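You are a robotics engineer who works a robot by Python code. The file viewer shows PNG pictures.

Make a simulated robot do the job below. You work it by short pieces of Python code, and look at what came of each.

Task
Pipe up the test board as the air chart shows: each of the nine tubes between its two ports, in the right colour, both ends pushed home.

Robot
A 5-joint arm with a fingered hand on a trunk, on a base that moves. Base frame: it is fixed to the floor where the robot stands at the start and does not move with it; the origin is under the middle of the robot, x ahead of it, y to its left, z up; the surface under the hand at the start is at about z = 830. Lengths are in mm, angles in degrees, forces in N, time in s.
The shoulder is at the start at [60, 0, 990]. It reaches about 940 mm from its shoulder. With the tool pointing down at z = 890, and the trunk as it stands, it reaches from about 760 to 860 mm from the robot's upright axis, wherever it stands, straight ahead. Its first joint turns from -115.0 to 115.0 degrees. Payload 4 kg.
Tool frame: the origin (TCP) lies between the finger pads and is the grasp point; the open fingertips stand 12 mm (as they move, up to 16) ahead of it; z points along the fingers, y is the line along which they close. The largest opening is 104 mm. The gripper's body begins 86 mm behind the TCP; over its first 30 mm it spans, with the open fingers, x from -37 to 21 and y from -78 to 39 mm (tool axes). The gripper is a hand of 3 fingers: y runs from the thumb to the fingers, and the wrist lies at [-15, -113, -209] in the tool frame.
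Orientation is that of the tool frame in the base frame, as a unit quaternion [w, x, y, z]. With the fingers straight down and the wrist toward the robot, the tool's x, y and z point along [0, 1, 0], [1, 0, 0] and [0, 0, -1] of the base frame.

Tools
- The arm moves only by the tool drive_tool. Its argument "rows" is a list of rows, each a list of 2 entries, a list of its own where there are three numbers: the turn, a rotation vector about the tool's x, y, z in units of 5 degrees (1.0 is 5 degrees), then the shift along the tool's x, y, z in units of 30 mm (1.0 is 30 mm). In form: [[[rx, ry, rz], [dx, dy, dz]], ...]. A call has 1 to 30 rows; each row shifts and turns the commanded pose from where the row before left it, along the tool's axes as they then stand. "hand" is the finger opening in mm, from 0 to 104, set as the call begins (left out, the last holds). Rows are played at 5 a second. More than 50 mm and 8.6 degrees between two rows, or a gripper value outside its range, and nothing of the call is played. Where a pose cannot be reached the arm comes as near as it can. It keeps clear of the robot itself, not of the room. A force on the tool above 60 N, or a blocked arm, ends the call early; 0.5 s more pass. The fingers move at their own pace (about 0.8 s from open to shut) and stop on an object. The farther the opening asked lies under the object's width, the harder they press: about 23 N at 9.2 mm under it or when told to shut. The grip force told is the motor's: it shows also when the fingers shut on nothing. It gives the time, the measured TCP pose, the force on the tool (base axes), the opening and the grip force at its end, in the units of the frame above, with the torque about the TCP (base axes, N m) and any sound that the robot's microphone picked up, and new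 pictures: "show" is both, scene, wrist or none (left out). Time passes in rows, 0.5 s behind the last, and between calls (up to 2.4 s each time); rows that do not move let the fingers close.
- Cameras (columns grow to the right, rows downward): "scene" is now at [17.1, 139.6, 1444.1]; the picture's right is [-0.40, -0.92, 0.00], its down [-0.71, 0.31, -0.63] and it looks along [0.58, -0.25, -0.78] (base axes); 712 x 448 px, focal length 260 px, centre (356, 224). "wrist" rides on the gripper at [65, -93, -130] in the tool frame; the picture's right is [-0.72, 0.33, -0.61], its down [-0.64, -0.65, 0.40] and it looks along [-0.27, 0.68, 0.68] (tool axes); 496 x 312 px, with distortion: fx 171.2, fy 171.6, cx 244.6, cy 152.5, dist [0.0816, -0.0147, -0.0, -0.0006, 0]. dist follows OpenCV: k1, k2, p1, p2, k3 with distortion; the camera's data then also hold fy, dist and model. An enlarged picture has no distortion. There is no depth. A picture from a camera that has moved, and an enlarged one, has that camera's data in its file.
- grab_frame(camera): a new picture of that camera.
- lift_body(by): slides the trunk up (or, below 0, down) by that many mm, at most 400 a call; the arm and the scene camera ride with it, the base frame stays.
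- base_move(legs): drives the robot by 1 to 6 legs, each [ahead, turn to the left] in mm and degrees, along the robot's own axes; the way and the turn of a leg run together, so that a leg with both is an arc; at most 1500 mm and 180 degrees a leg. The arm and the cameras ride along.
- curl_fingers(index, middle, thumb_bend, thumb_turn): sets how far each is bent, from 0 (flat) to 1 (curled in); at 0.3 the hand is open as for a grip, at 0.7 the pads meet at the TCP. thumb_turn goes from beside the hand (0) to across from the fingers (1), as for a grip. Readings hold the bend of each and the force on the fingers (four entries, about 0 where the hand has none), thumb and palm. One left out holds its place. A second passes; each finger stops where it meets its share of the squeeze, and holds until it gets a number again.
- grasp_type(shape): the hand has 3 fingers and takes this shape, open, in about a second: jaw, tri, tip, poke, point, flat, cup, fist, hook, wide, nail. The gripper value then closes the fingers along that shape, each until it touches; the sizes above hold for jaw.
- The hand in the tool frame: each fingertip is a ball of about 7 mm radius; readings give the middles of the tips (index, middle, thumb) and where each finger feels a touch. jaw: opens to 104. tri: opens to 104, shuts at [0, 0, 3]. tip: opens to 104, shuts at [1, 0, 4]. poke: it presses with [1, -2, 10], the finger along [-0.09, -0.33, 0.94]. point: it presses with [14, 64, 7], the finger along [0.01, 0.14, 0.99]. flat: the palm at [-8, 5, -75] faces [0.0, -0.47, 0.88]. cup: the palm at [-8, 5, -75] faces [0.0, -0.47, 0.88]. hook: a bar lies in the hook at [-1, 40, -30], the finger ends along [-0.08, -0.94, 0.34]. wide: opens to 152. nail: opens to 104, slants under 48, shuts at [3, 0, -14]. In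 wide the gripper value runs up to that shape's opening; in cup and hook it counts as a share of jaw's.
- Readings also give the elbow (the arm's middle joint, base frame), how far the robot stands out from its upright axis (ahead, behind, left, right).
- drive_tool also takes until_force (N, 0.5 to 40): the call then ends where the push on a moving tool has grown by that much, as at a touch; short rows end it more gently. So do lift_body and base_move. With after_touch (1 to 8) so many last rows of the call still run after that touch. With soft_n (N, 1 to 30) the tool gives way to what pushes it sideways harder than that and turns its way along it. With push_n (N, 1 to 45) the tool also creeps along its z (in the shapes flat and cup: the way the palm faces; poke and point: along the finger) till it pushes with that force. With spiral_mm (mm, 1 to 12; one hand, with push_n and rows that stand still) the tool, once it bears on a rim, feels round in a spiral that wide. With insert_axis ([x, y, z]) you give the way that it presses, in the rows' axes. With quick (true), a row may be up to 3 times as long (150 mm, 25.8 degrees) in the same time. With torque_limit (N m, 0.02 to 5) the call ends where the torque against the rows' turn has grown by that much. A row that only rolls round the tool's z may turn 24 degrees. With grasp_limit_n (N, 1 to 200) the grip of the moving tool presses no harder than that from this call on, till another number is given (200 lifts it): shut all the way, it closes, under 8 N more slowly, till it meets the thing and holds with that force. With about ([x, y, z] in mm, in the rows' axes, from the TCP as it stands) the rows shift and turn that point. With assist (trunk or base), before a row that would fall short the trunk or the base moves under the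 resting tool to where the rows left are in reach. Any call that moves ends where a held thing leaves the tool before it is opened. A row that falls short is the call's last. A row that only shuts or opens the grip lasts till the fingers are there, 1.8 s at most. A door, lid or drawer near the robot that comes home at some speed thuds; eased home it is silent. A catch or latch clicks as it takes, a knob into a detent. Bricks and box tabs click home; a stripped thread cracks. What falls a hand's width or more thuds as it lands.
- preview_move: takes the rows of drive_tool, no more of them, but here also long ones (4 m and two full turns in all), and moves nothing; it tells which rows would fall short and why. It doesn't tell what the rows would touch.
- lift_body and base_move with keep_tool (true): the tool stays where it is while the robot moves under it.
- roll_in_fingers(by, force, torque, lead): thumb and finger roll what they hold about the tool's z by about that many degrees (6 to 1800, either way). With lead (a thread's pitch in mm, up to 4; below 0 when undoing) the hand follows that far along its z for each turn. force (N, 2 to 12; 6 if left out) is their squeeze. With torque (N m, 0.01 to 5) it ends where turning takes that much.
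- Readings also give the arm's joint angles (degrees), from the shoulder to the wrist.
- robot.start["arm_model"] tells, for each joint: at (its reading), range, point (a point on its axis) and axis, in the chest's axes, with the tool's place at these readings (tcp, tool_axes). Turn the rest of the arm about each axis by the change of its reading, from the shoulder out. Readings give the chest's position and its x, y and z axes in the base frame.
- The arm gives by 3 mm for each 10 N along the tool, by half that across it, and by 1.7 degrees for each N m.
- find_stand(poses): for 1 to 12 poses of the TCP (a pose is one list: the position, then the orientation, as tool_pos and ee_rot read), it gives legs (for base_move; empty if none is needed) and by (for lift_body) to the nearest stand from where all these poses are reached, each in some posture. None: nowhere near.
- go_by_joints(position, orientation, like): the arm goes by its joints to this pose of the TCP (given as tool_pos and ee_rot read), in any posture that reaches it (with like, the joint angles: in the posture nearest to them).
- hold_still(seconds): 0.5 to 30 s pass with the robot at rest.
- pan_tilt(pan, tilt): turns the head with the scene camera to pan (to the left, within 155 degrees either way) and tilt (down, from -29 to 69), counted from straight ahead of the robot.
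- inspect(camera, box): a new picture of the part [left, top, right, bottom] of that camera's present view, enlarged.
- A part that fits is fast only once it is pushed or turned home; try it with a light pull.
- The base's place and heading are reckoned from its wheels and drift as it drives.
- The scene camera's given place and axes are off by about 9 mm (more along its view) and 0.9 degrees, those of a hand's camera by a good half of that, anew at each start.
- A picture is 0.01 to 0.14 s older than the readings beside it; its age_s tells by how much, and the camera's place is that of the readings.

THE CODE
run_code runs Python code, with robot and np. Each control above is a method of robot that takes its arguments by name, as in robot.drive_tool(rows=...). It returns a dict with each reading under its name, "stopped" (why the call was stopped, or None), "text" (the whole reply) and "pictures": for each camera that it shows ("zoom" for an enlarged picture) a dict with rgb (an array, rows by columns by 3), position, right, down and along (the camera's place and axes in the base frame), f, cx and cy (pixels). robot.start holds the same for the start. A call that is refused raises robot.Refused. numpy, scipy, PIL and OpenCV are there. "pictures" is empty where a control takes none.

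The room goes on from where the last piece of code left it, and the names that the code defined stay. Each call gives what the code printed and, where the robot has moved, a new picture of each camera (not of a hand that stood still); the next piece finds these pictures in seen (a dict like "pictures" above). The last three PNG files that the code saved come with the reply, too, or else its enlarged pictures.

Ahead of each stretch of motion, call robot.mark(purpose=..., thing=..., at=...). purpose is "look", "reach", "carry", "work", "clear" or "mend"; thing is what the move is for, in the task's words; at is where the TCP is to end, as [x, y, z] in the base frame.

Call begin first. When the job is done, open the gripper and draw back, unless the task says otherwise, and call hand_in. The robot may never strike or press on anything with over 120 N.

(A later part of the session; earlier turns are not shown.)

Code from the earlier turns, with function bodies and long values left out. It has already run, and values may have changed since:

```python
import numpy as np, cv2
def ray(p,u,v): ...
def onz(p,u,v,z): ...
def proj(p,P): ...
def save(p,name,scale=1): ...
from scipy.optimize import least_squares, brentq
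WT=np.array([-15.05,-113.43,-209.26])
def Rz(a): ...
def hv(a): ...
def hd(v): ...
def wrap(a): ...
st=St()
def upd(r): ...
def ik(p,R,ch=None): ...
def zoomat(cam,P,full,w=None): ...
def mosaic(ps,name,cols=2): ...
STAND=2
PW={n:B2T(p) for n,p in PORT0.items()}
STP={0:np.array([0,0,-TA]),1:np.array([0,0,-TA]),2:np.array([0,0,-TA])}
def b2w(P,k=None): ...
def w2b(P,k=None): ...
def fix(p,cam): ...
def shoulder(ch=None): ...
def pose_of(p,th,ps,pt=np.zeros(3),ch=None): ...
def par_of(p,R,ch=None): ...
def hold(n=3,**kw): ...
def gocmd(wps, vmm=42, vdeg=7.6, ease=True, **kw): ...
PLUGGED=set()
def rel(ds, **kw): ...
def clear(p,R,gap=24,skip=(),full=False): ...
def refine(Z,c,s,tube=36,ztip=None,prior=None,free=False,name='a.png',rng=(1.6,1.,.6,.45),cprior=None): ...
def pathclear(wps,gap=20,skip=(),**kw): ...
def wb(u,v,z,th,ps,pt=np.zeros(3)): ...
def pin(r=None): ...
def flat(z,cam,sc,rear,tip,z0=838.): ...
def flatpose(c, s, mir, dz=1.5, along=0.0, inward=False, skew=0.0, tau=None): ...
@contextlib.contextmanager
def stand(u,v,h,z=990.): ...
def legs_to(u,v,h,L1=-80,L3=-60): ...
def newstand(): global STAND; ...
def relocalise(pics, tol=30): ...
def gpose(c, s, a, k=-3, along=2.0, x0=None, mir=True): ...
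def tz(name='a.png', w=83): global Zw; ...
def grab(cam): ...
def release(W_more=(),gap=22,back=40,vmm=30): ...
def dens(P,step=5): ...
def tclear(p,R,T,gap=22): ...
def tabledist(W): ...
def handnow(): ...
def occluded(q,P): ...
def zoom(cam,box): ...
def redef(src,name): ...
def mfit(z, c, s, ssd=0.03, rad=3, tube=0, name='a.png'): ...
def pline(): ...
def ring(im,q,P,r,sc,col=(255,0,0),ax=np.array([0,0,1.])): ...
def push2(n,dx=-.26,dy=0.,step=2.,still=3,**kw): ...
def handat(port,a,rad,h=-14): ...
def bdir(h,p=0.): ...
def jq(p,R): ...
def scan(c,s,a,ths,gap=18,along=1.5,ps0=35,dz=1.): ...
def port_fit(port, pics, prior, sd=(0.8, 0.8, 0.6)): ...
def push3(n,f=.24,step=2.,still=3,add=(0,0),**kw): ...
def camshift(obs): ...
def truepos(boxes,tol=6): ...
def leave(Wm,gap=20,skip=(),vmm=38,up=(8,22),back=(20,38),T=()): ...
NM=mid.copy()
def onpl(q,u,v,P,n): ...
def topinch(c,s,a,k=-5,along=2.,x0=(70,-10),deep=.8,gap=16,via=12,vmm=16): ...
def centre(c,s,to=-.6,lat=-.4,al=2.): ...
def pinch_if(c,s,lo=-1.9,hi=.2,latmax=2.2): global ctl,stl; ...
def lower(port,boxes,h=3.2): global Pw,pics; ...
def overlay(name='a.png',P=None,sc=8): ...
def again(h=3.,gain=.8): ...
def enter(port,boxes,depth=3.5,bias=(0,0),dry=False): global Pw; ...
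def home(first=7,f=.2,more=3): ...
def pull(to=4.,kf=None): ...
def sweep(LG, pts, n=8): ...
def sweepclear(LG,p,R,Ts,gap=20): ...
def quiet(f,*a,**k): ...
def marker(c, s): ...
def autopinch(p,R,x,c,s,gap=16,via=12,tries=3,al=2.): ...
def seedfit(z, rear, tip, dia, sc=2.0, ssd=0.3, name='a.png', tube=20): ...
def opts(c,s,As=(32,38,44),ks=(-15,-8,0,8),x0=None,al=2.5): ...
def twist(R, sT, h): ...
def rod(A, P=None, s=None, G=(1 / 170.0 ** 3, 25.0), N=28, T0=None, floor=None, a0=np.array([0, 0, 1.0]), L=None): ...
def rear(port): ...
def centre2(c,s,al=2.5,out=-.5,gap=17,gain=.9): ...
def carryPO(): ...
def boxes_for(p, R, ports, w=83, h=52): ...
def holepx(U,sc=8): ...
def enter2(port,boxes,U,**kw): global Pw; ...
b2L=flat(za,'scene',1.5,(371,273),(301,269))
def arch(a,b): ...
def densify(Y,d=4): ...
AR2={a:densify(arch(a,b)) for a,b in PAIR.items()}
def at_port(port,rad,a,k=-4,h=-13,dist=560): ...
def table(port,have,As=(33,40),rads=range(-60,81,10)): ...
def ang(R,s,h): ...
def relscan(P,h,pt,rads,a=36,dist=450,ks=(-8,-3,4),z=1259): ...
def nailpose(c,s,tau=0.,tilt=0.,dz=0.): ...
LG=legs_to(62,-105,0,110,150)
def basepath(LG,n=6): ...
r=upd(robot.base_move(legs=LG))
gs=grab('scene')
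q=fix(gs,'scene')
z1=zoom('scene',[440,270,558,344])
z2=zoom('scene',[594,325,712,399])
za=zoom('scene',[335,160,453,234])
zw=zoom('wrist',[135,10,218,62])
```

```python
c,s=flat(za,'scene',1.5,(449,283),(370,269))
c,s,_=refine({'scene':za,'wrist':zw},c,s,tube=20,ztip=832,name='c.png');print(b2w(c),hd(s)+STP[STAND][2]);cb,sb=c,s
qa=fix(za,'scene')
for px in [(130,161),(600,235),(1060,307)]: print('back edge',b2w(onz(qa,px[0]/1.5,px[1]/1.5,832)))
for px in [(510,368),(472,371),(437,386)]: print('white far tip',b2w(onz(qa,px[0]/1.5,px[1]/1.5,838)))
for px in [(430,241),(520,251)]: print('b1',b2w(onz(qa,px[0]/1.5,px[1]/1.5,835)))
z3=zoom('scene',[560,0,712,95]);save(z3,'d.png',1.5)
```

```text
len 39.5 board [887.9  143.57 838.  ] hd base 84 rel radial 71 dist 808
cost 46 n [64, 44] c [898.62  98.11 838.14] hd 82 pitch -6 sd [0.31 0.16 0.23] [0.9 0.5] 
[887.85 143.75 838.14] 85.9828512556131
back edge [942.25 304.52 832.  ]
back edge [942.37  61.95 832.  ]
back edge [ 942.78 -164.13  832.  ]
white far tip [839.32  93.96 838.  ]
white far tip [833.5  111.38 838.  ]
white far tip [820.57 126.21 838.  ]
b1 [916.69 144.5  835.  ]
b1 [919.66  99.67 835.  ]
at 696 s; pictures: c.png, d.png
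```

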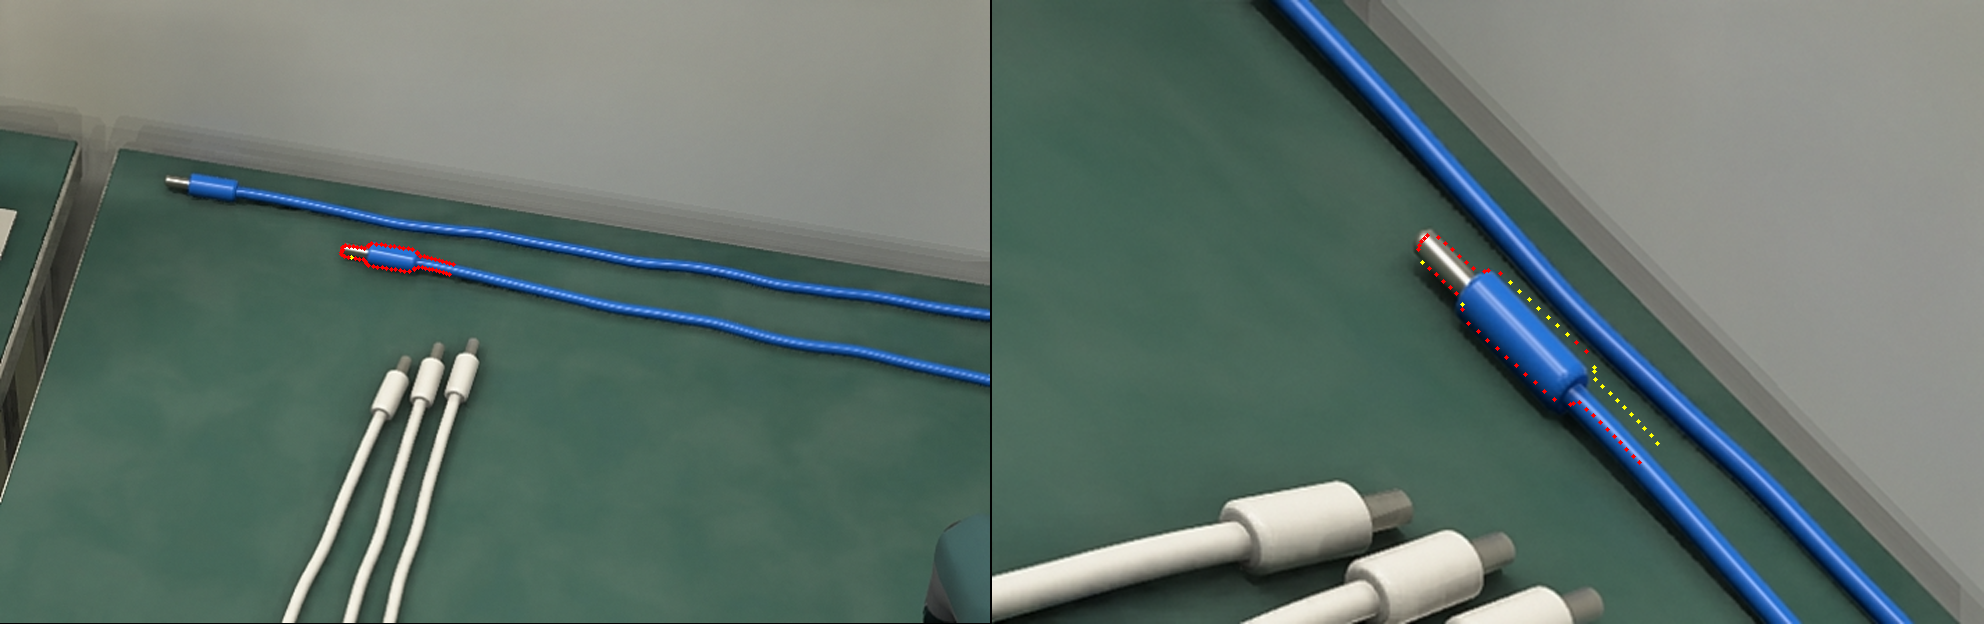

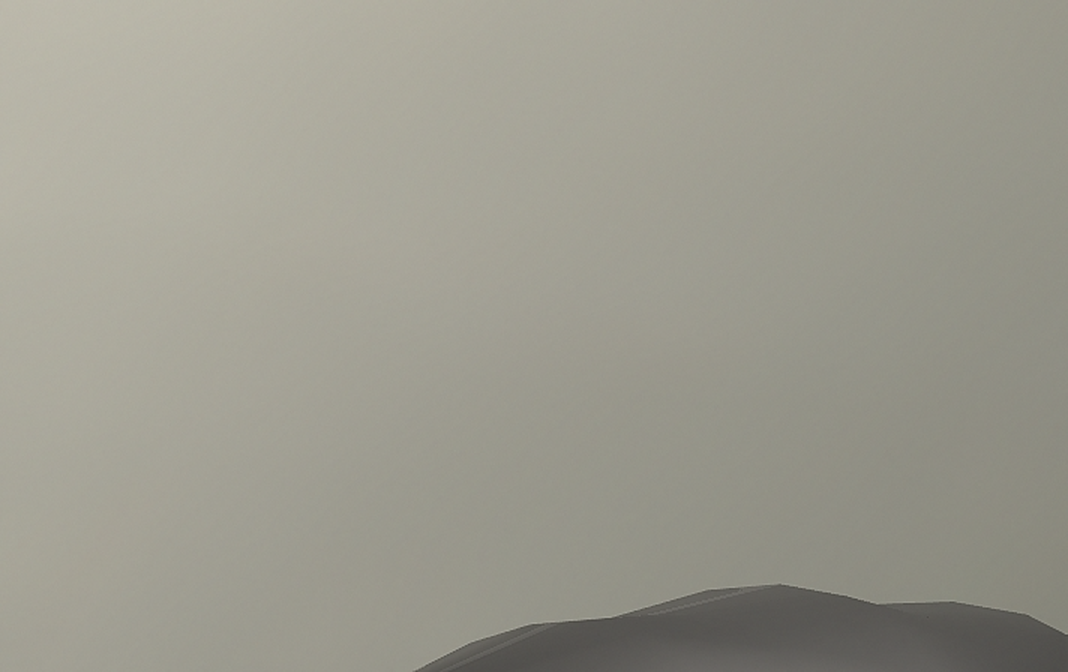

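```python
q=fix(gs,'scene')
def rel_ray(px):
    o,d=ray(q,px[0]/2,px[1]/2);return st.cR.T@(o-st.cp),st.cR.T@d
o,d=rel_ray((1300,93));o1=np.array([-186.3,-280.8,0])+Rz(-7.0)@o;d1=Rz(-7.0)@d
zc=zoom('scene',[653,185,712,240]);save(zc,'d.png',1.5)
o2,d2=ray(q,1405/2,431/2);o2b=b2w(o2);d2b=b2w(o2+d2)-o2b
t=np.linalg.solve(np.c_[d1[:2],-d2b[:2]],(o2b-o1)[:2]);print('corner',(o1+t[0]*d1)[:2])
cb,sb=flat(za,'scene',1.5,(449,283),(370,269))
for zc_ in (1259,1200,1160,1120):
    with stand(58.5,-104.7,1.1,zc_):
        p,R,tau,sk=flatpose(cb,sb,True);p=cb-R@NM;print(zc_,tau,np.linalg.norm(p+R@WT-shoulder()),jq(p,R))
```

```text
corner [ 849.79 -928.86]
len 39.5 board [887.9  143.57 838.  ] hd base 84 rel radial 71 dist 808
1259 16.47372066828629 714.6937505143155 (False, [-15, 104, 12, 22, 25])
1200 16.47372066828629 696.7777268516295 (True, [-15, 96, 19, 23, 25])
1160 16.47372066828629 687.2516449049268 (True, [-15, 86, 32, 20, 25])
1120 16.47372066828629 679.9488555858677 (True, [-15, 79, 38, 20, 25])
at 696 s; pictures: d.png
```

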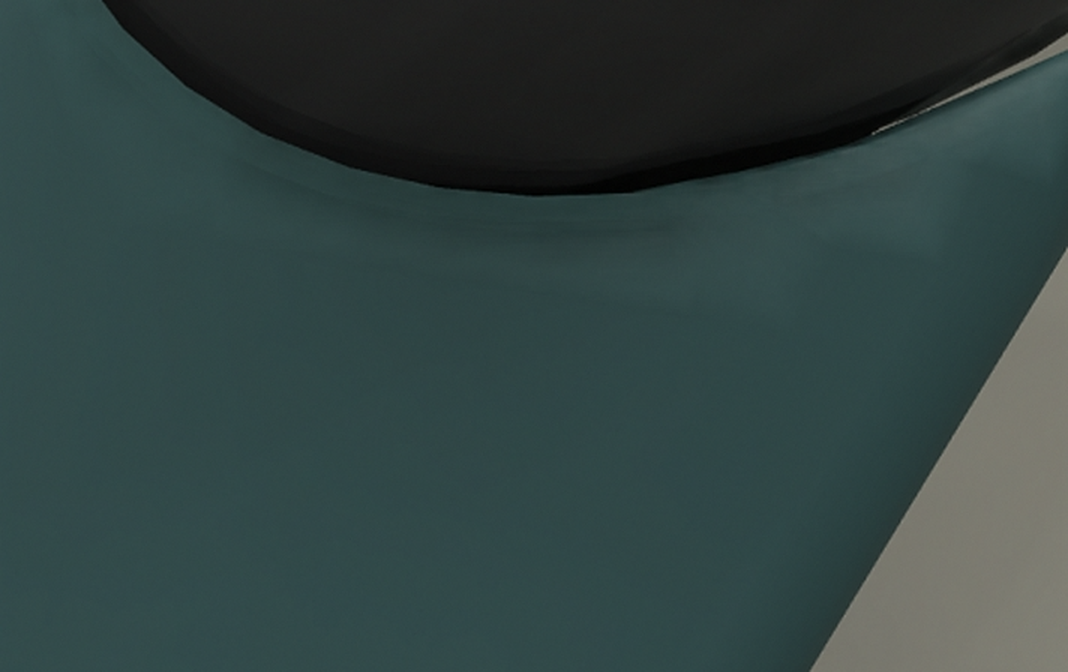

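```python
r=upd(robot.lift_body(by=-110));r=upd(robot.grasp_type(shape='nail'));st.cmd=None;print(st.cp,b2w(st.p))
p,R,tau,sk=flatpose(cb,sb,True);pg=cb-R@NM;Rg=R;x=np.array(par_of(pg,R));print(x,b2w(pg))
W=[wb(720,20,905,50,14),np.r_[pg+[0,0,32],x]];P=pathclear(W,24)
gocmd(W,hand=24,grasp_limit_n=8);print(st.r['fingertips'])
g=grab('wrist');zw=zoomat('wrist',cb,fix(g,'wrist'));save(zw,'b.png',2)
```

```text
[  54.6  -86.2 1148.5] [538.6  -95.27 892.  ]
[47.98 25.41] [890.27 145.29 823.14]
n 12 all ok True qmin [-15.  27.   0.  40.   0. -21.   2.] qmax [  0.  78.   0. 137.   0.  20.  25.]
[50.4, 55.0, 57.6, 58.9, 59.3, 59.1, 55.6, 48.2, 37.8, 25.3, 14.8, 9.7]
t 702 stop None pos [899.8  98.4 852.4] err [-1.35 -1.06 -2.74] rot err 0.2 F [-1.1, 0.3, 0.0] gap 24.8 grip 0.0
[[1.8, 18.8, -14.8], [-8.8, -4.2, -46.3], [1.5, -20.1, -15.3]]
at 702 s; pictures: scene, wrist, b.png
```

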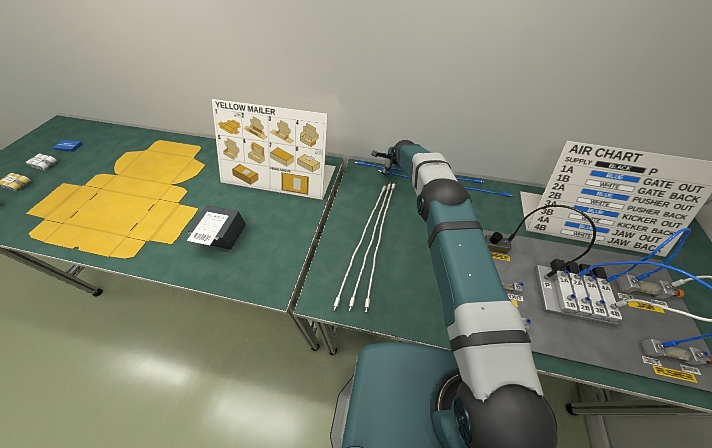

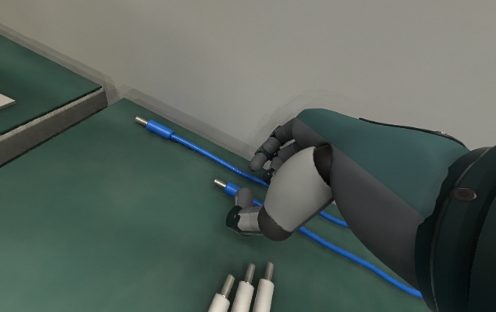

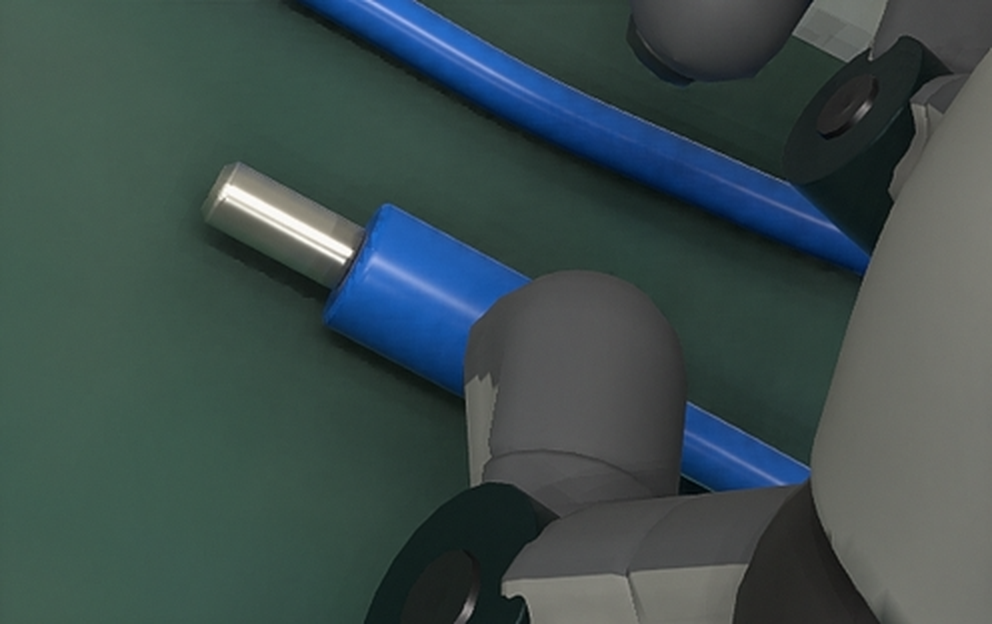

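```python
c,s,_=refine({'wrist':zw},cb,sb,tube=0,ztip=832,name='a.png',ssd=.05,rng=(2.5,1.6,1.,.6,.45));print(b2w(c),hd(s)+STP[STAND][2],c-cb)
qw=fix(zw,'wrist')
for px in [(420,35),(600,140),(800,222)]: print('b1',b2w(onz(qw,px[0]/2,px[1]/2,835)))
F=np.array(st.r['fingertips']);print([b2w(st.p+st.R@f) for f in F])
```

```text
cost 2 n [30] c [897.18  98.89 837.7 ] hd 83 pitch 0 sd [0.36 0.12 0.54] [1.3 1.7] 
[886.36 144.41 837.7 ] 87.3850552202774 [-1.47  0.96 -0.3 ]
b1 [914.96 159.73 835.  ]
b1 [913.23 139.18 835.  ]
b1 [915.2  116.85 835.  ]
[array([907.06, 140.32, 867.73]), array([881.83, 122.97, 894.11]), array([868.24, 142.71, 866.8 ])]
at 702 s; pictures: a.png
```

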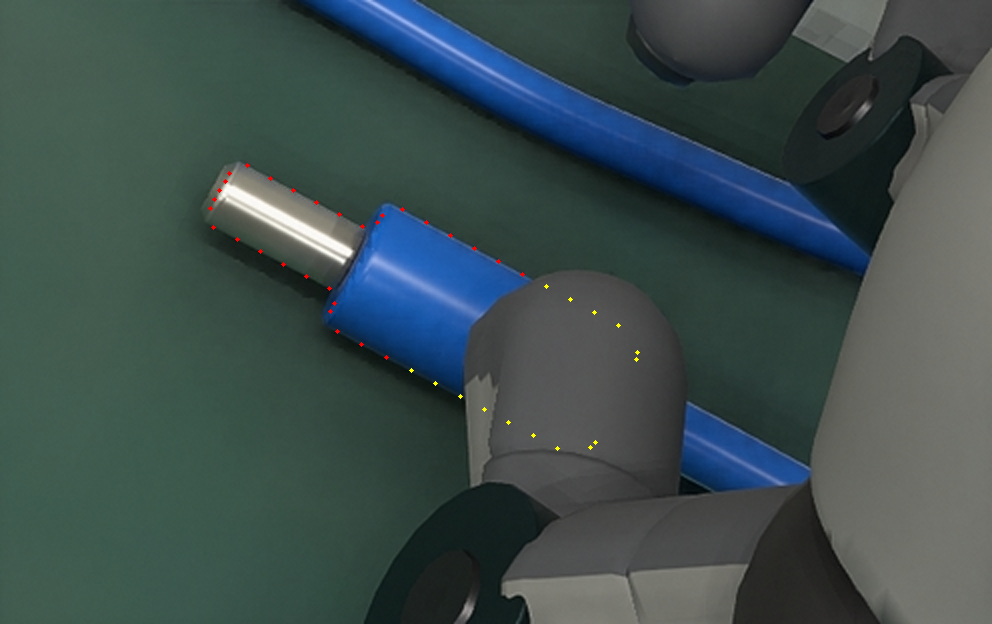

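```python
def naildown(c,s,gap=20,along=-1.,side=0.):
    F=np.array(st.r['fingertips'],float);m=st.p+st.R@((F[0]+F[2])/2);u=pline()*[1,1,0];d=c+along*s+side*u-m;h=m[2]-838.5
    rel([[d[0]*.6,d[1]*.6,-(h-6)*.3],[d[0]*.4,d[1]*.4,-(h-6)*.4],[0,0,-(h-6)*.3]],hand=gap)
    F=np.array(st.r['fingertips'],float);m=st.p+st.R@((F[0]+F[2])/2);d=c+along*s+side*u-m;print('rest',d)
    r=rel([[d[0]*.5,d[1]*.5,-1.5]]+[[0,0,-2]]*6,until_force=2.5);F=np.array(st.r['fingertips'],float);print([b2w(st.p+st.R@f) for f in F[[0,2]]]);return r
def nailup(d=(0,0)):
    hold(5,hand=0,grasp_limit_n=5,push_n=3);r=rel([[0,0,8],[0,0,8],[d[0]*.4,d[1]*.4,8],[d[0]*.6,d[1]*.6,8]],grasp_limit_n=8);pin();print(st.r['finger_gap']);tz('b.png')
cb,sb=c,s
r=naildown(cb,sb,side=-1.)
if r['stopped']: nailup()
```

```text
t 703 None pos [898.2 100.6 829.8] F [-0.5, -0.2, -0.2] None fing [0.0, 0.0, 0.0, 0.1, 0.1, 0.0] []
rest [-0.7  -1.9  -6.68]
t 705 stopped in row 6: the force on the tool changed by as much as was asked; the commanded pose now lies on the row's line, as far along as the tool got pos [898.1  98.7 824.4] F [0.5, 1.7, 1.9] None fing [0.1, 0.1, 0.0, 0.0, 0.0, 0.0] []
[array([903.74, 141.41, 837.67]), array([868.54, 143.9 , 839.59])]
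t 707 None gap 7.3 grip 5.2 [2.3, 0.0, 0.0, 0.1, 2.3, 0.0] [[3.2, 9.8, -13.2], [-9.0, -2.8, -56.7], [3.0, -12.0, -16.1]] [[3.6, 5.4, -12.7], None, [1.6, -5.6, -13.3]] [2.44, -0.95, 2.67]
t 709 None pos [898.1  99.2 857.6] F [0.3, 1.0, -0.6] None fing [6.1, 0.0, 0.1, 0.0, 6.2, 0.0] []
t 709.0 F 6.1 6.2 tips [  3.1   8.6 -14.8] [  3.  -11.5 -14.5] dist 20.1 axis pt [ 1.68 -0.7  -9.88] bias [-1.34  0.61  4.73]
6.3
at 709 s; pictures: scene, wrist, b.png
```

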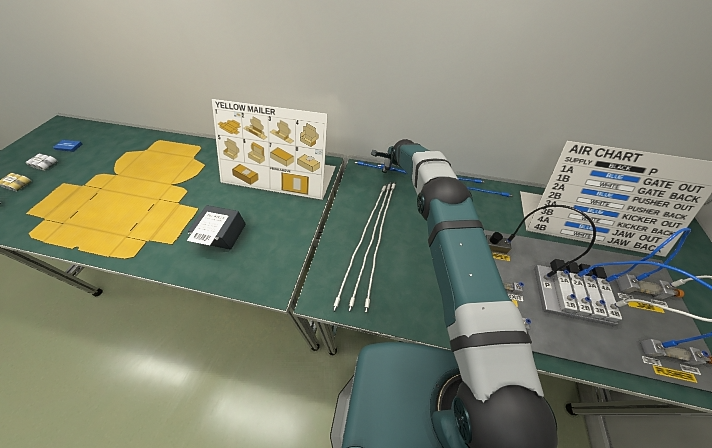

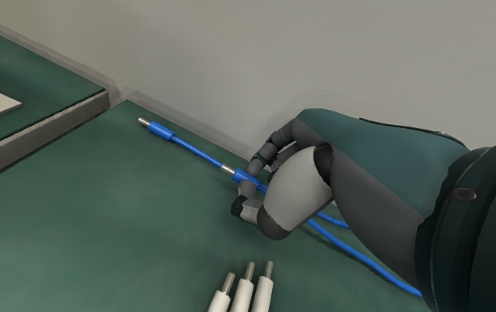

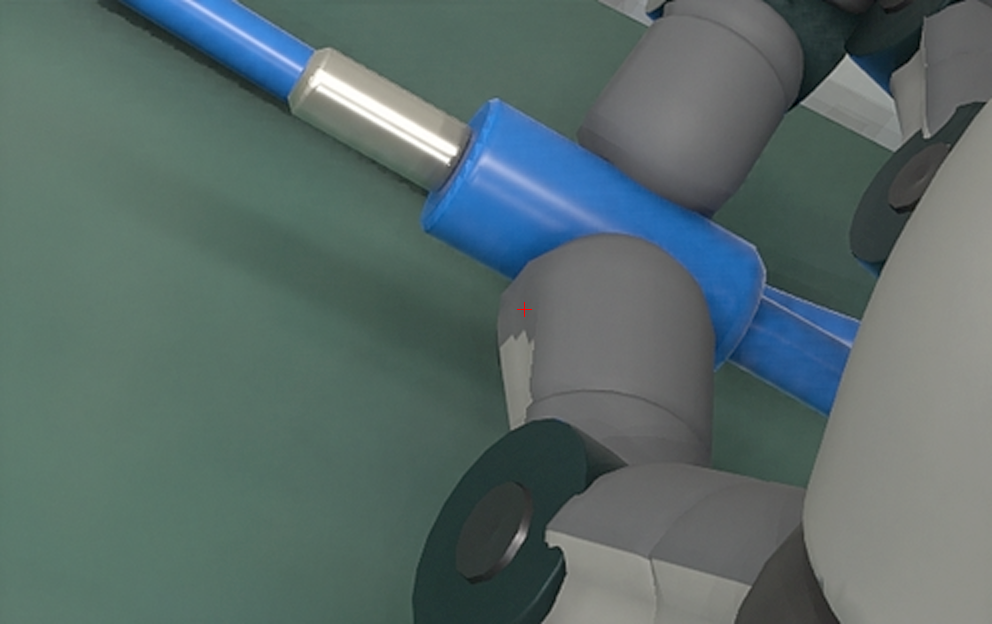

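```python
SN=np.array([.99,0,-.05]);SN/=np.linalg.norm(SN)
def nway(u,v,z,h,th,sT=None,ps0=0.):
    sT=SN if sT is None else sT;P=w2b(np.array([u,v,z],float))
    so=least_squares(lambda x:[wrap(hd(pose_of(P,th,x[0],NM)[1]@sT)+STP[STAND][2]-h)],[ps0]);p,R=pose_of(P,th,so.x[0],NM);return np.r_[p,th,so.x[0]]
W=[nway(850,142,915,92,50),nway(720,112,955,115,62),nway(545,70,945,138,80),nway(385,-20,915,158,90)]
print([w[3:].round() for w in W]);st.cmd=None;P=pathclear(W,12,vmm=34,vdeg=5);print([round(np.degrees(np.arcsin((R@SN)[2]))) for p,R in P])
LG=legs_to(-112,-570,30,-130,-130);print(np.round(LG,1));basepath(LG)
x,y,h=st.base;Pk=W[-1][:3]
for L,t in LG:
    for i in range(4):
        x,y=np.array([x,y])+L/4*hv(h+t/8)[:2];h+=t/4;ch=(np.array([x,y,st.cp[2]]),Rz(h));R_=P[-1][1];qq,off,ok=ik(Pk,R_,ch);print(ok,qq.round(),end='; ')
```

```text
[array([50., 19.]), array([62., -8.]), array([ 80., -28.]), array([ 90., -50.])]
n 21 all ok True qmin [-22.  19.   0.  48.   0.  17. -50.] qmax [-15.  73.   0. 140.   0.  29.  24.]
[27.4, 52.3, 64.5, 74.5, 82.8, 88.5, 92.4, 94.1, 93.7, 92.3, 90.5, 88.3, 85.8, 83.1, 80.1, 76.0, 71.0, 65.2, 58.9, 53.9, 51.5]
[18, 16, 12, 10, 7, 4, 2, 0, -2, -2, -3, -3, -3, -2, -2, -1, 0, 1, 1, 2, 2]
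[[-130.    84.9]
 [-278.2    0. ]
 [-130.   -56.1]]
chest front u 235 legs [59, 106, 139] end (array([-112.29, -570.33]), np.float64(30.000000000000014))
True [  7.  23.   0. 134.   0.  24. -55.]; True [ 30.  26.   0. 127.   0.  27. -56.]; True [ 51.  30.   0. 119.   0.  31. -56.]; True [ 70.  34.   0. 111.   0.  35. -53.]; True [ 62.  37.   0. 105.   0.  38. -46.]; True [ 55.  42.   0.  97.   0.  42. -39.]; True [ 49.  47.   0.  86.   0.  47. -33.]; True [ 44.  55.   0.  71.   0.  54. -28.]; True [ 27.  58.   0.  65.   0.  57. -25.]; True [ 11.  63.   0.  54.   0.  62. -23.]; True [ -4.  72.   0.  36.   0.  71. -21.]; False [-19.  85.   0.  12.   0.  83. -21.];
at 709 s; pictures: none, as the robot has not moved
```

```python
W[-1]=nway(378,-28,915,158,90);P=pathclear(W,12,vmm=34,vdeg=5)
LG=legs_to(-105,-550,30,-130,-130);print(np.round(LG,1));basepath(LG)
def endok(LG,p,R):
    x,y,h=st.base;o=[]
    for L,t in LG:
        for i in range(4): x,y=np.array([x,y])+L/4*hv(h+t/8)[:2];h+=t/4;qq,off,ok=ik(p,R,(np.array([x,y,st.cp[2]]),Rz(h)));o.append((ok,round(qq[3])))
    return o
o=endok(LG,*P[-1]);print(o)
if all(k for k,_ in o):
    robot.mark(purpose='carry',thing='blue tube for 1A–GATE OUT, to the bench edge for a regrip',at=W[-1][:3].round().tolist())
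    gocmd(W,vmm=34,vdeg=5);pin();tz('b.png')
```

```text
n 21 all ok True qmin [-22.  19.   0.  48.   0.  17. -51.] qmax [-15.  72.   0. 142.   0.  29.  24.]
[27.7, 52.7, 64.9, 75.0, 83.2, 88.9, 92.6, 94.2, 93.5, 92.1, 90.1, 87.8, 85.3, 82.6, 79.4, 75.2, 70.3, 64.7, 58.6, 53.8, 51.5]
[[-130.    85.8]
 [-257.1    0. ]
 [-130.   -57. ]]
chest front u 236 legs [60, 106, 148] end (array([-105.3 , -550.34]), np.float64(30.0))
[(True, 136), (True, 128), (True, 121), (True, 113), (True, 108), (True, 101), (True, 92), (True, 80), (True, 75), (True, 66), (True, 54), (True, 32)]
t 714 stop None pos [376.7 -41.6 902.5] err [0.58 0.17 0.38] rot err 0.4 F [0.9, 0.9, -0.5] gap 6.2 grip 8.1
t 713.7 F 6.3 6.6 tips [  3.1   8.6 -14.8] [  3.  -11.5 -14.5] dist 20.1 axis pt [ 0.64 -0.18 -9.45] bias [-2.33  0.63  5.  ]
at 714 s; pictures: scene, wrist, b.png
```

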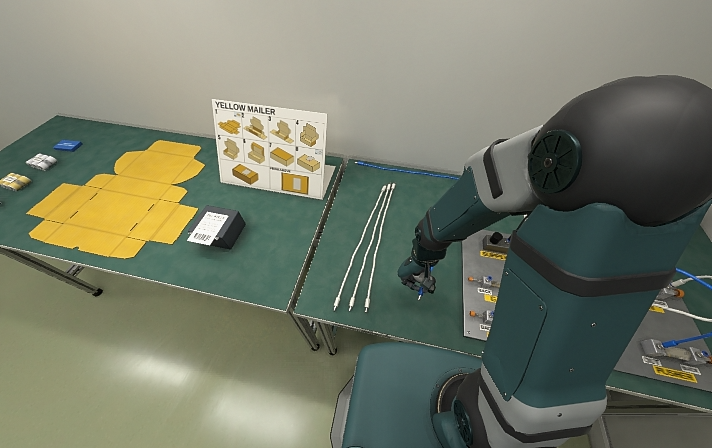

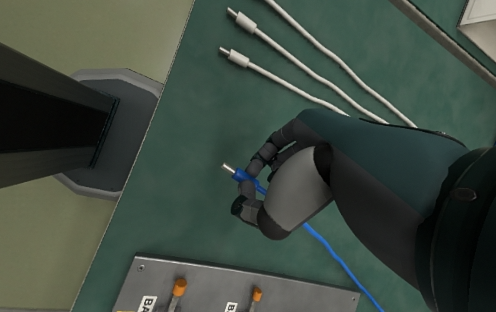

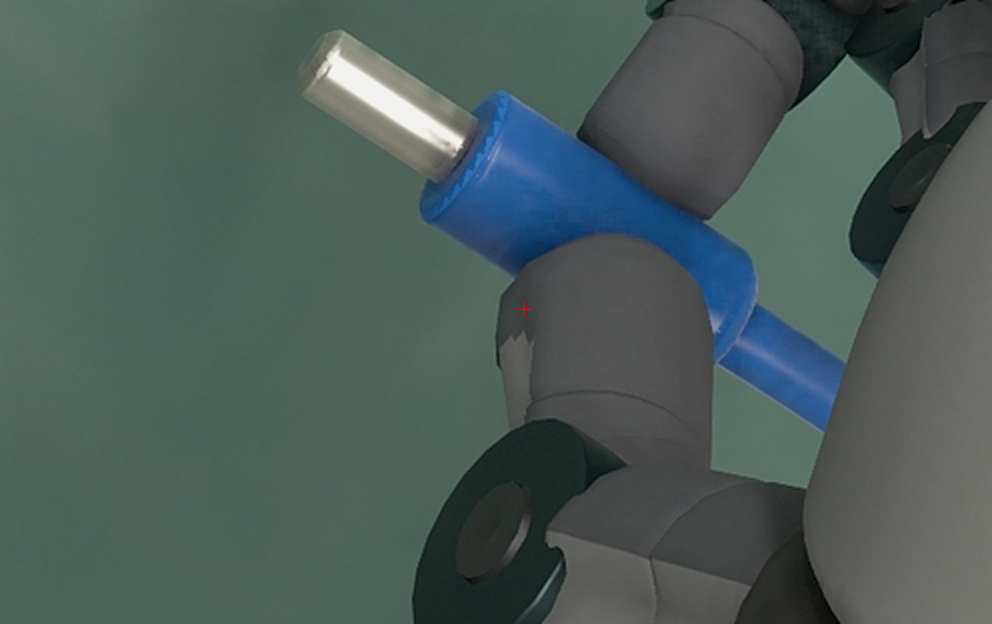

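```python
r=upd(robot.base_move(legs=LG,keep_tool=True));print(r['stopped'],st.base,r['clock'],st.p,st.q);newstand();pin()
r=upd(robot.pan_tilt(pan=-8,tilt=50));gs=grab('scene');save(gs,'s.png',2);q=fix(gs,'scene')
print({n:np.round(proj(q,w2b(PW[n]))) for n in PW if n not in PLUGGED})
```

```text
None [-131.  -509.8   26.9] 739.7 [375.8 -19.3 903. ] [-18.7  74.2   0.   32.8   0.   73.1 -22.1]
t 739.7 F 7.0 6.9 tips [  3.7   8.9 -13.2] [  3.9 -11.6 -15.7] dist 20.7 axis pt [ 3.52 -1.12 -8.88] bias [-0.05 -1.24  4.94]
{'1A': array([441., 217.]), '3A': array([462., 223.]), '1B': array([437., 232.]), '2B': array([448., 235.]), '3B': array([459., 238.]), 'GO': array([403., 221.]), 'GB': array([380., 214.]), 'KO': array([394., 243.]), 'KB': array([370., 235.]), 'PB': array([527., 282.])}
at 741 s; pictures: scene, wrist, s.png
```

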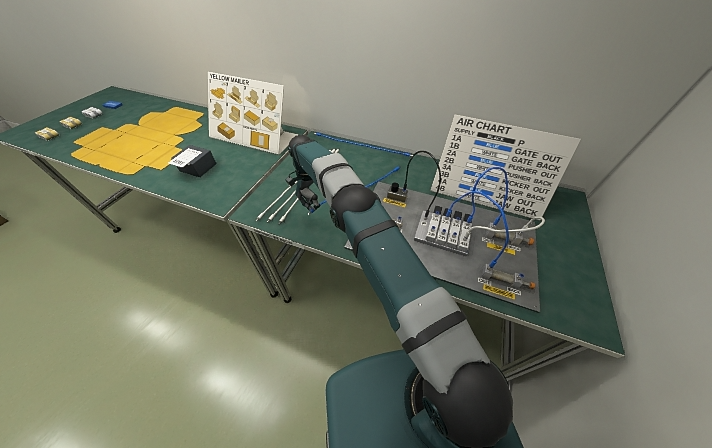

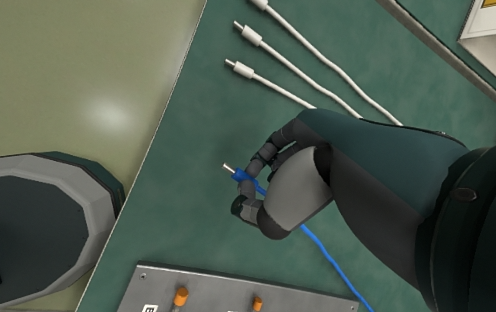

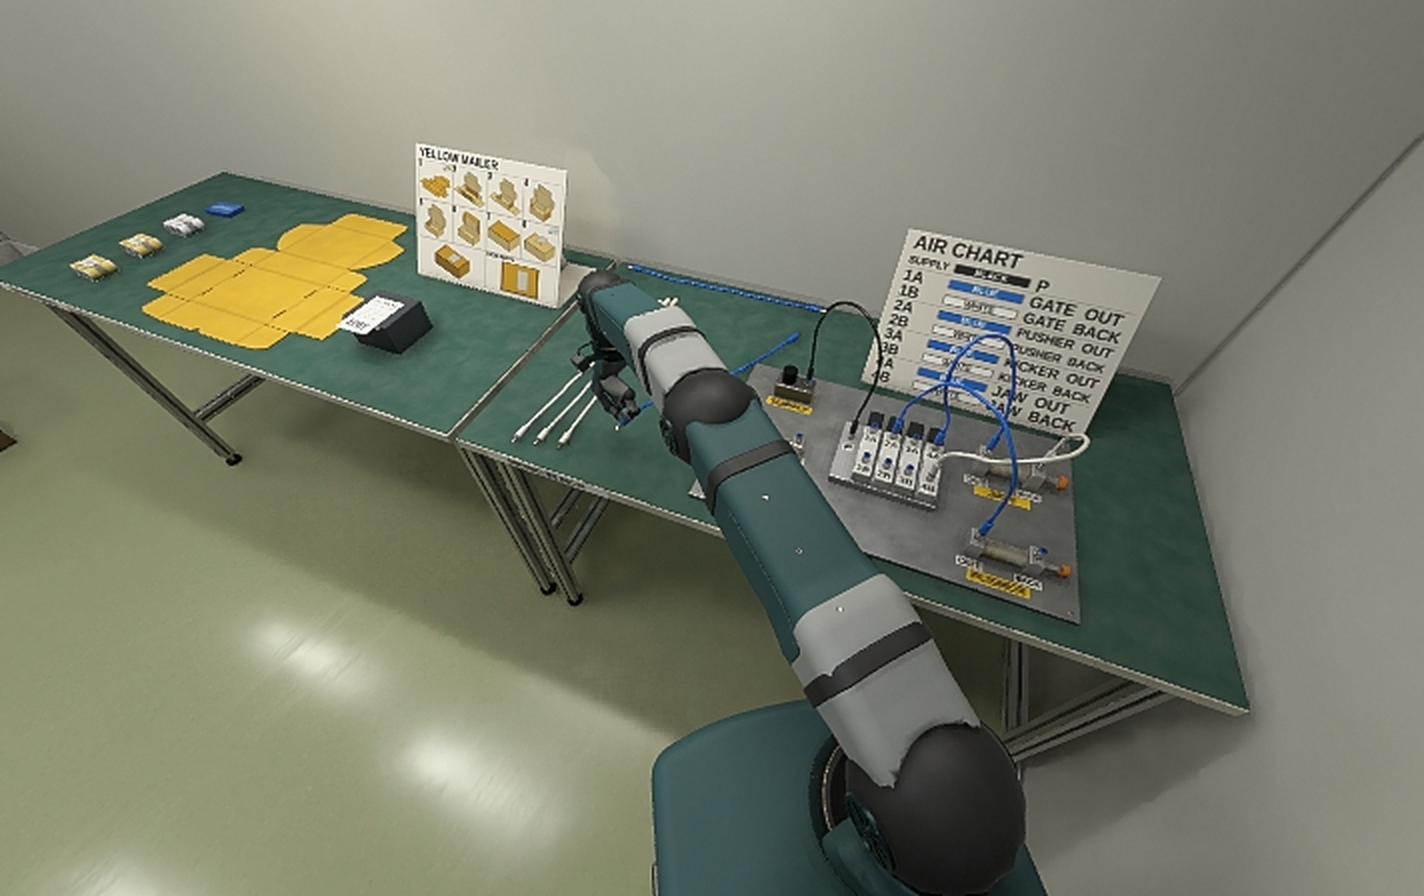

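```python
z1=zoom('scene',[380,195,498,269]);z2=zoom('scene',[470,245,588,319]);relocalise([(z1,'scene'),(z2,'scene')]);print(b2w(shoulder()),b2w(st.p))
q=fix(gs,'scene');o2,d2=ray(q,1300/2,265/2);o2b=b2w(o2);d2b=b2w(o2+d2)-o2b
t=np.linalg.solve(np.c_[d1[:2],-d2b[:2]],(o2b-o1)[:2]);print('corner',(o1+t[0]*d1)[:2])
print('far end',b2w(onz(q,790/2,341/2,838)),b2w(onz(q,740/2,370/2,836)))
W=[nway(270,-28,893,166,90),nway(185,-32,862,172,90),nway(165,-34,838,174,90)];print([w[3:].round() for w in W]);st.cmd=None;P=pathclear(W,12,vmm=34,vdeg=5)
```

```text
[('3B', np.float64(0.1)), ('2B', np.float64(0.1)), ('1B', np.float64(0.1)), ('3A', np.float64(0.0)), ('GO', np.float64(0.1)), ('1A', np.float64(0.1)), ('PB', np.float64(0.3))] [ -6.92 -28.1    3.26] base at [-108.74 -544.52    0.  ] hd 30.2
[ -57.97 -513.52 1150.19] [369.28 -26.22 902.9 ]
corner [  967.4  -1028.29]
far end [ 777.75 -208.56  838.  ] [ 645.85 -135.93  836.  ]
[array([ 90., -22.]), array([ 90., -21.]), array([ 90., -21.])]
n 8 all ok True qmin [-34.  55.   0.  43.   0.  40. -22.] qmax [-20.  69.   0.  83.   0.  68. -21.]
[49.1, 42.1, 33.8, 26.4, 40.4, 57.6, 71.4, 77.2]
at 741 s; pictures: 1309_zoom.png, 1310_zoom.png
```

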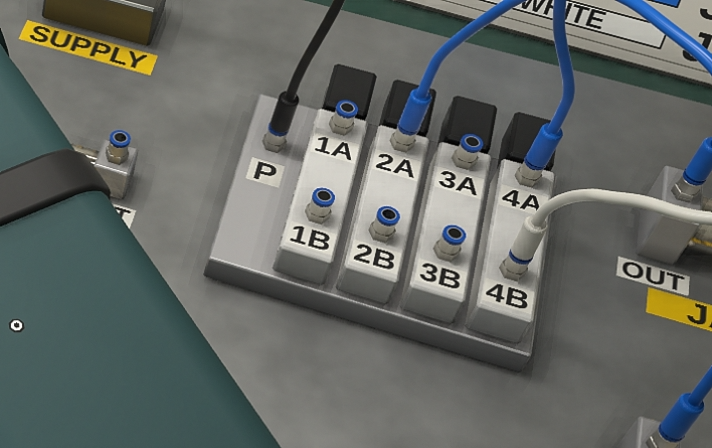

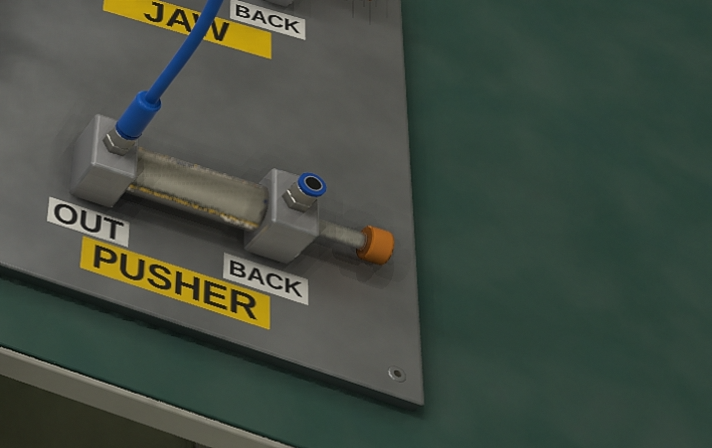

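```python
W=[nway(275,-10,895,164,90),nway(185,-8,862,170,88),nway(166,-8,808,172,85)];st.cmd=None;P=pathclear(W,12,vmm=30,vdeg=5)
robot.mark(purpose='carry',thing='blue tube for 1A–GATE OUT, to the bench edge for a regrip',at=W[-1][:3].round().tolist())
gocmd(W,vmm=30,vdeg=5);pin();tz('b.png')
```

```text
n 10 all ok True qmin [-35.  57.   0.  40.   0.  34. -22.] qmax [-20.  71.   0.  81.   0.  69. -18.]
[49.7, 44.1, 37.4, 29.8, 29.9, 45.5, 59.2, 68.1, 71.5, 72.0]
t 743 stop None pos [177.1   4.1 793.1] err [ 1.63  0.73 -1.51] rot err 0.1 F [0.4, -0.2, 0.1] gap 4.7 grip 8.4
t 743.3 F 6.1 6.1 tips [  3.1   8.6 -12.4] [  3.3 -12.4 -15.1] dist 21.2 axis pt [-0.51 -1.28 -8.44] bias [-3.42 -0.86  4.53]
at 743 s; pictures: scene, wrist, b.png
```

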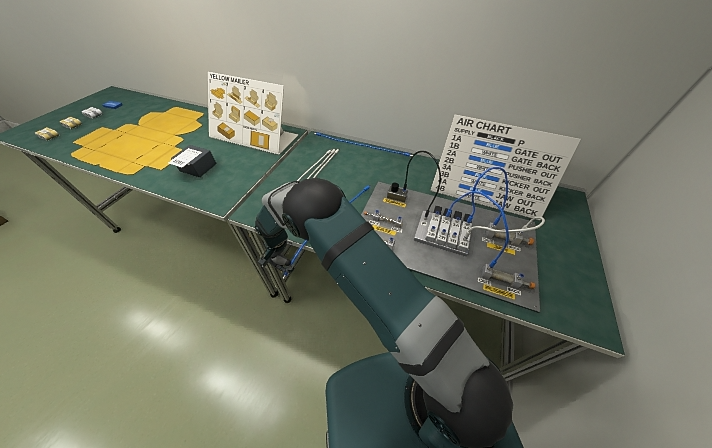

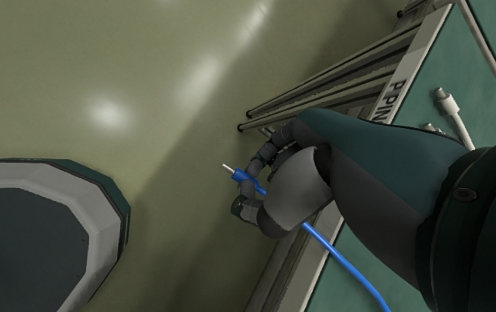

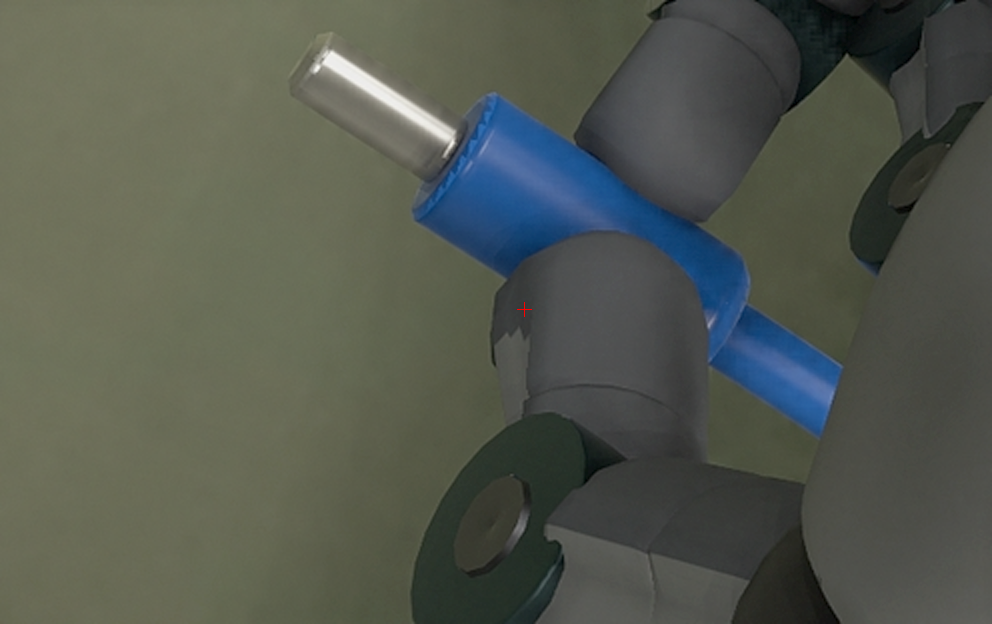

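```python
c0=w2b(np.array([178,-10,772.]));s0=bdir(168,-38)
(p,R,x),=gpose(c0,s0,38,-4,2.,x0=(70,10));print(x);pp=p-R[:,2]*20-np.cross(R[:,1],s0)*np.sign(np.cross(R[:,1],s0)@R[:,2])*24
W=[np.r_[st.p-st.R[:,2]*22+[0,0,4],par_of(st.p,st.R)],np.r_[pp,x]];print(b2w(W[0][:3]),b2w(pp));P=pathclear(W,30,vmm=20,vdeg=6)
robot.mark(purpose='reach',thing='blue tube for 1A–GATE OUT, hanging plug',at=p.round().tolist())
hold(3,hand=32);gocmd(W,vmm=20,vdeg=6);cm=st.cmd
g=grab('wrist');save(g,'w.png',2)
```

```text
[83.27 19.8 ]
[170.51  -2.22 815.7 ] [183.04  15.74 806.47]
n 10 all ok True qmin [-35.  60.   0.  75.   0.  35. -18.] qmax [-33.  61.   0.  80.   0.  39.  20.]
[72.3, 69.8, 61.3, 54.2, 47.5, 41.1, 35.2, 29.7, 25.8, 24.0]
t 745 None gap 32.3 grip 0.1 [0.0, 0.1, 0.1, 0.0, 0.1, 0.0] [[1.7, 22.7, -13.7], [-8.7, -4.2, -46.3], [2.2, -23.8, -15.0]] None [-0.02, 0.06, 0.21]
t 748 stop None pos [191.8  33.  806.2] err [-0.35  0.03 -0.27] rot err 0.2 F [0.4, 0.0, -0.5] gap 32.3 grip 0.0
at 748 s; pictures: scene, wrist, w.png
```

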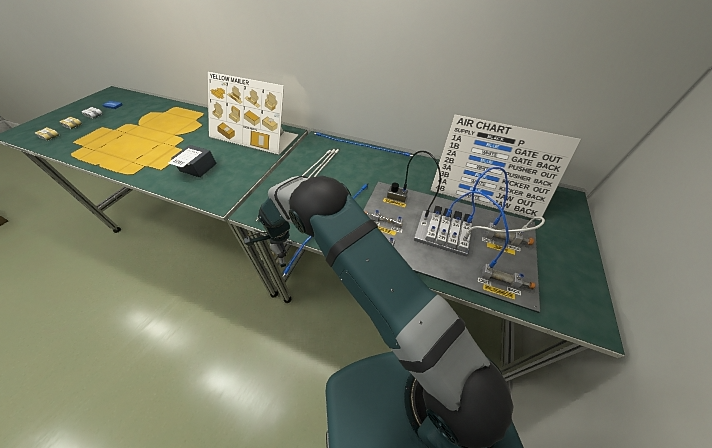

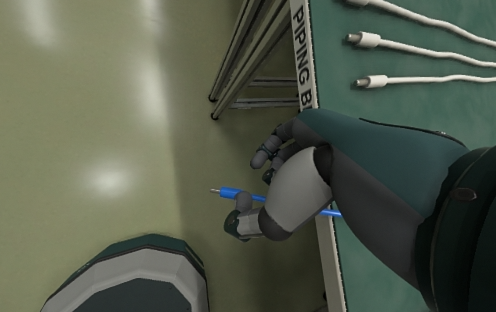

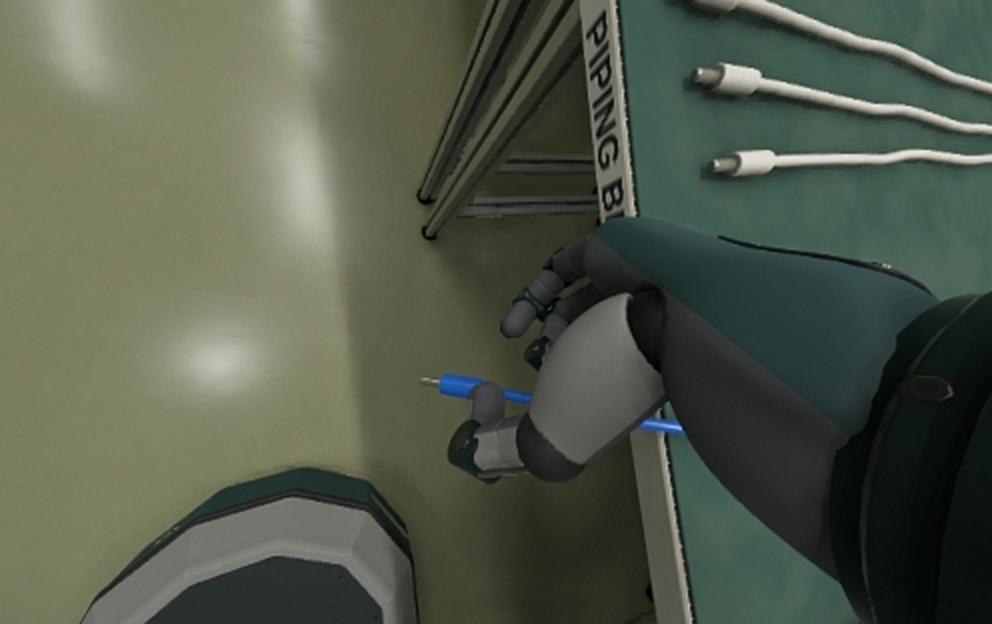

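```python
print(clear(st.p,st.R,104))
r=upd(robot.grasp_type(shape='tip'));st.cmd=cm
zw=zoom('wrist',[190,168,273,220]);zs=zoom('scene',[235,232,353,306]);mosaic([cv2.resize(zw['rgb'],None,fx=2,fy=2),cv2.resize(zs['rgb'],None,fx=1.39,fy=1.39)],'a.png',2)
```

```text
(24.3, [-12.0, 33.0, -72.0])
at 748 s; pictures: scene, wrist, a.png
```

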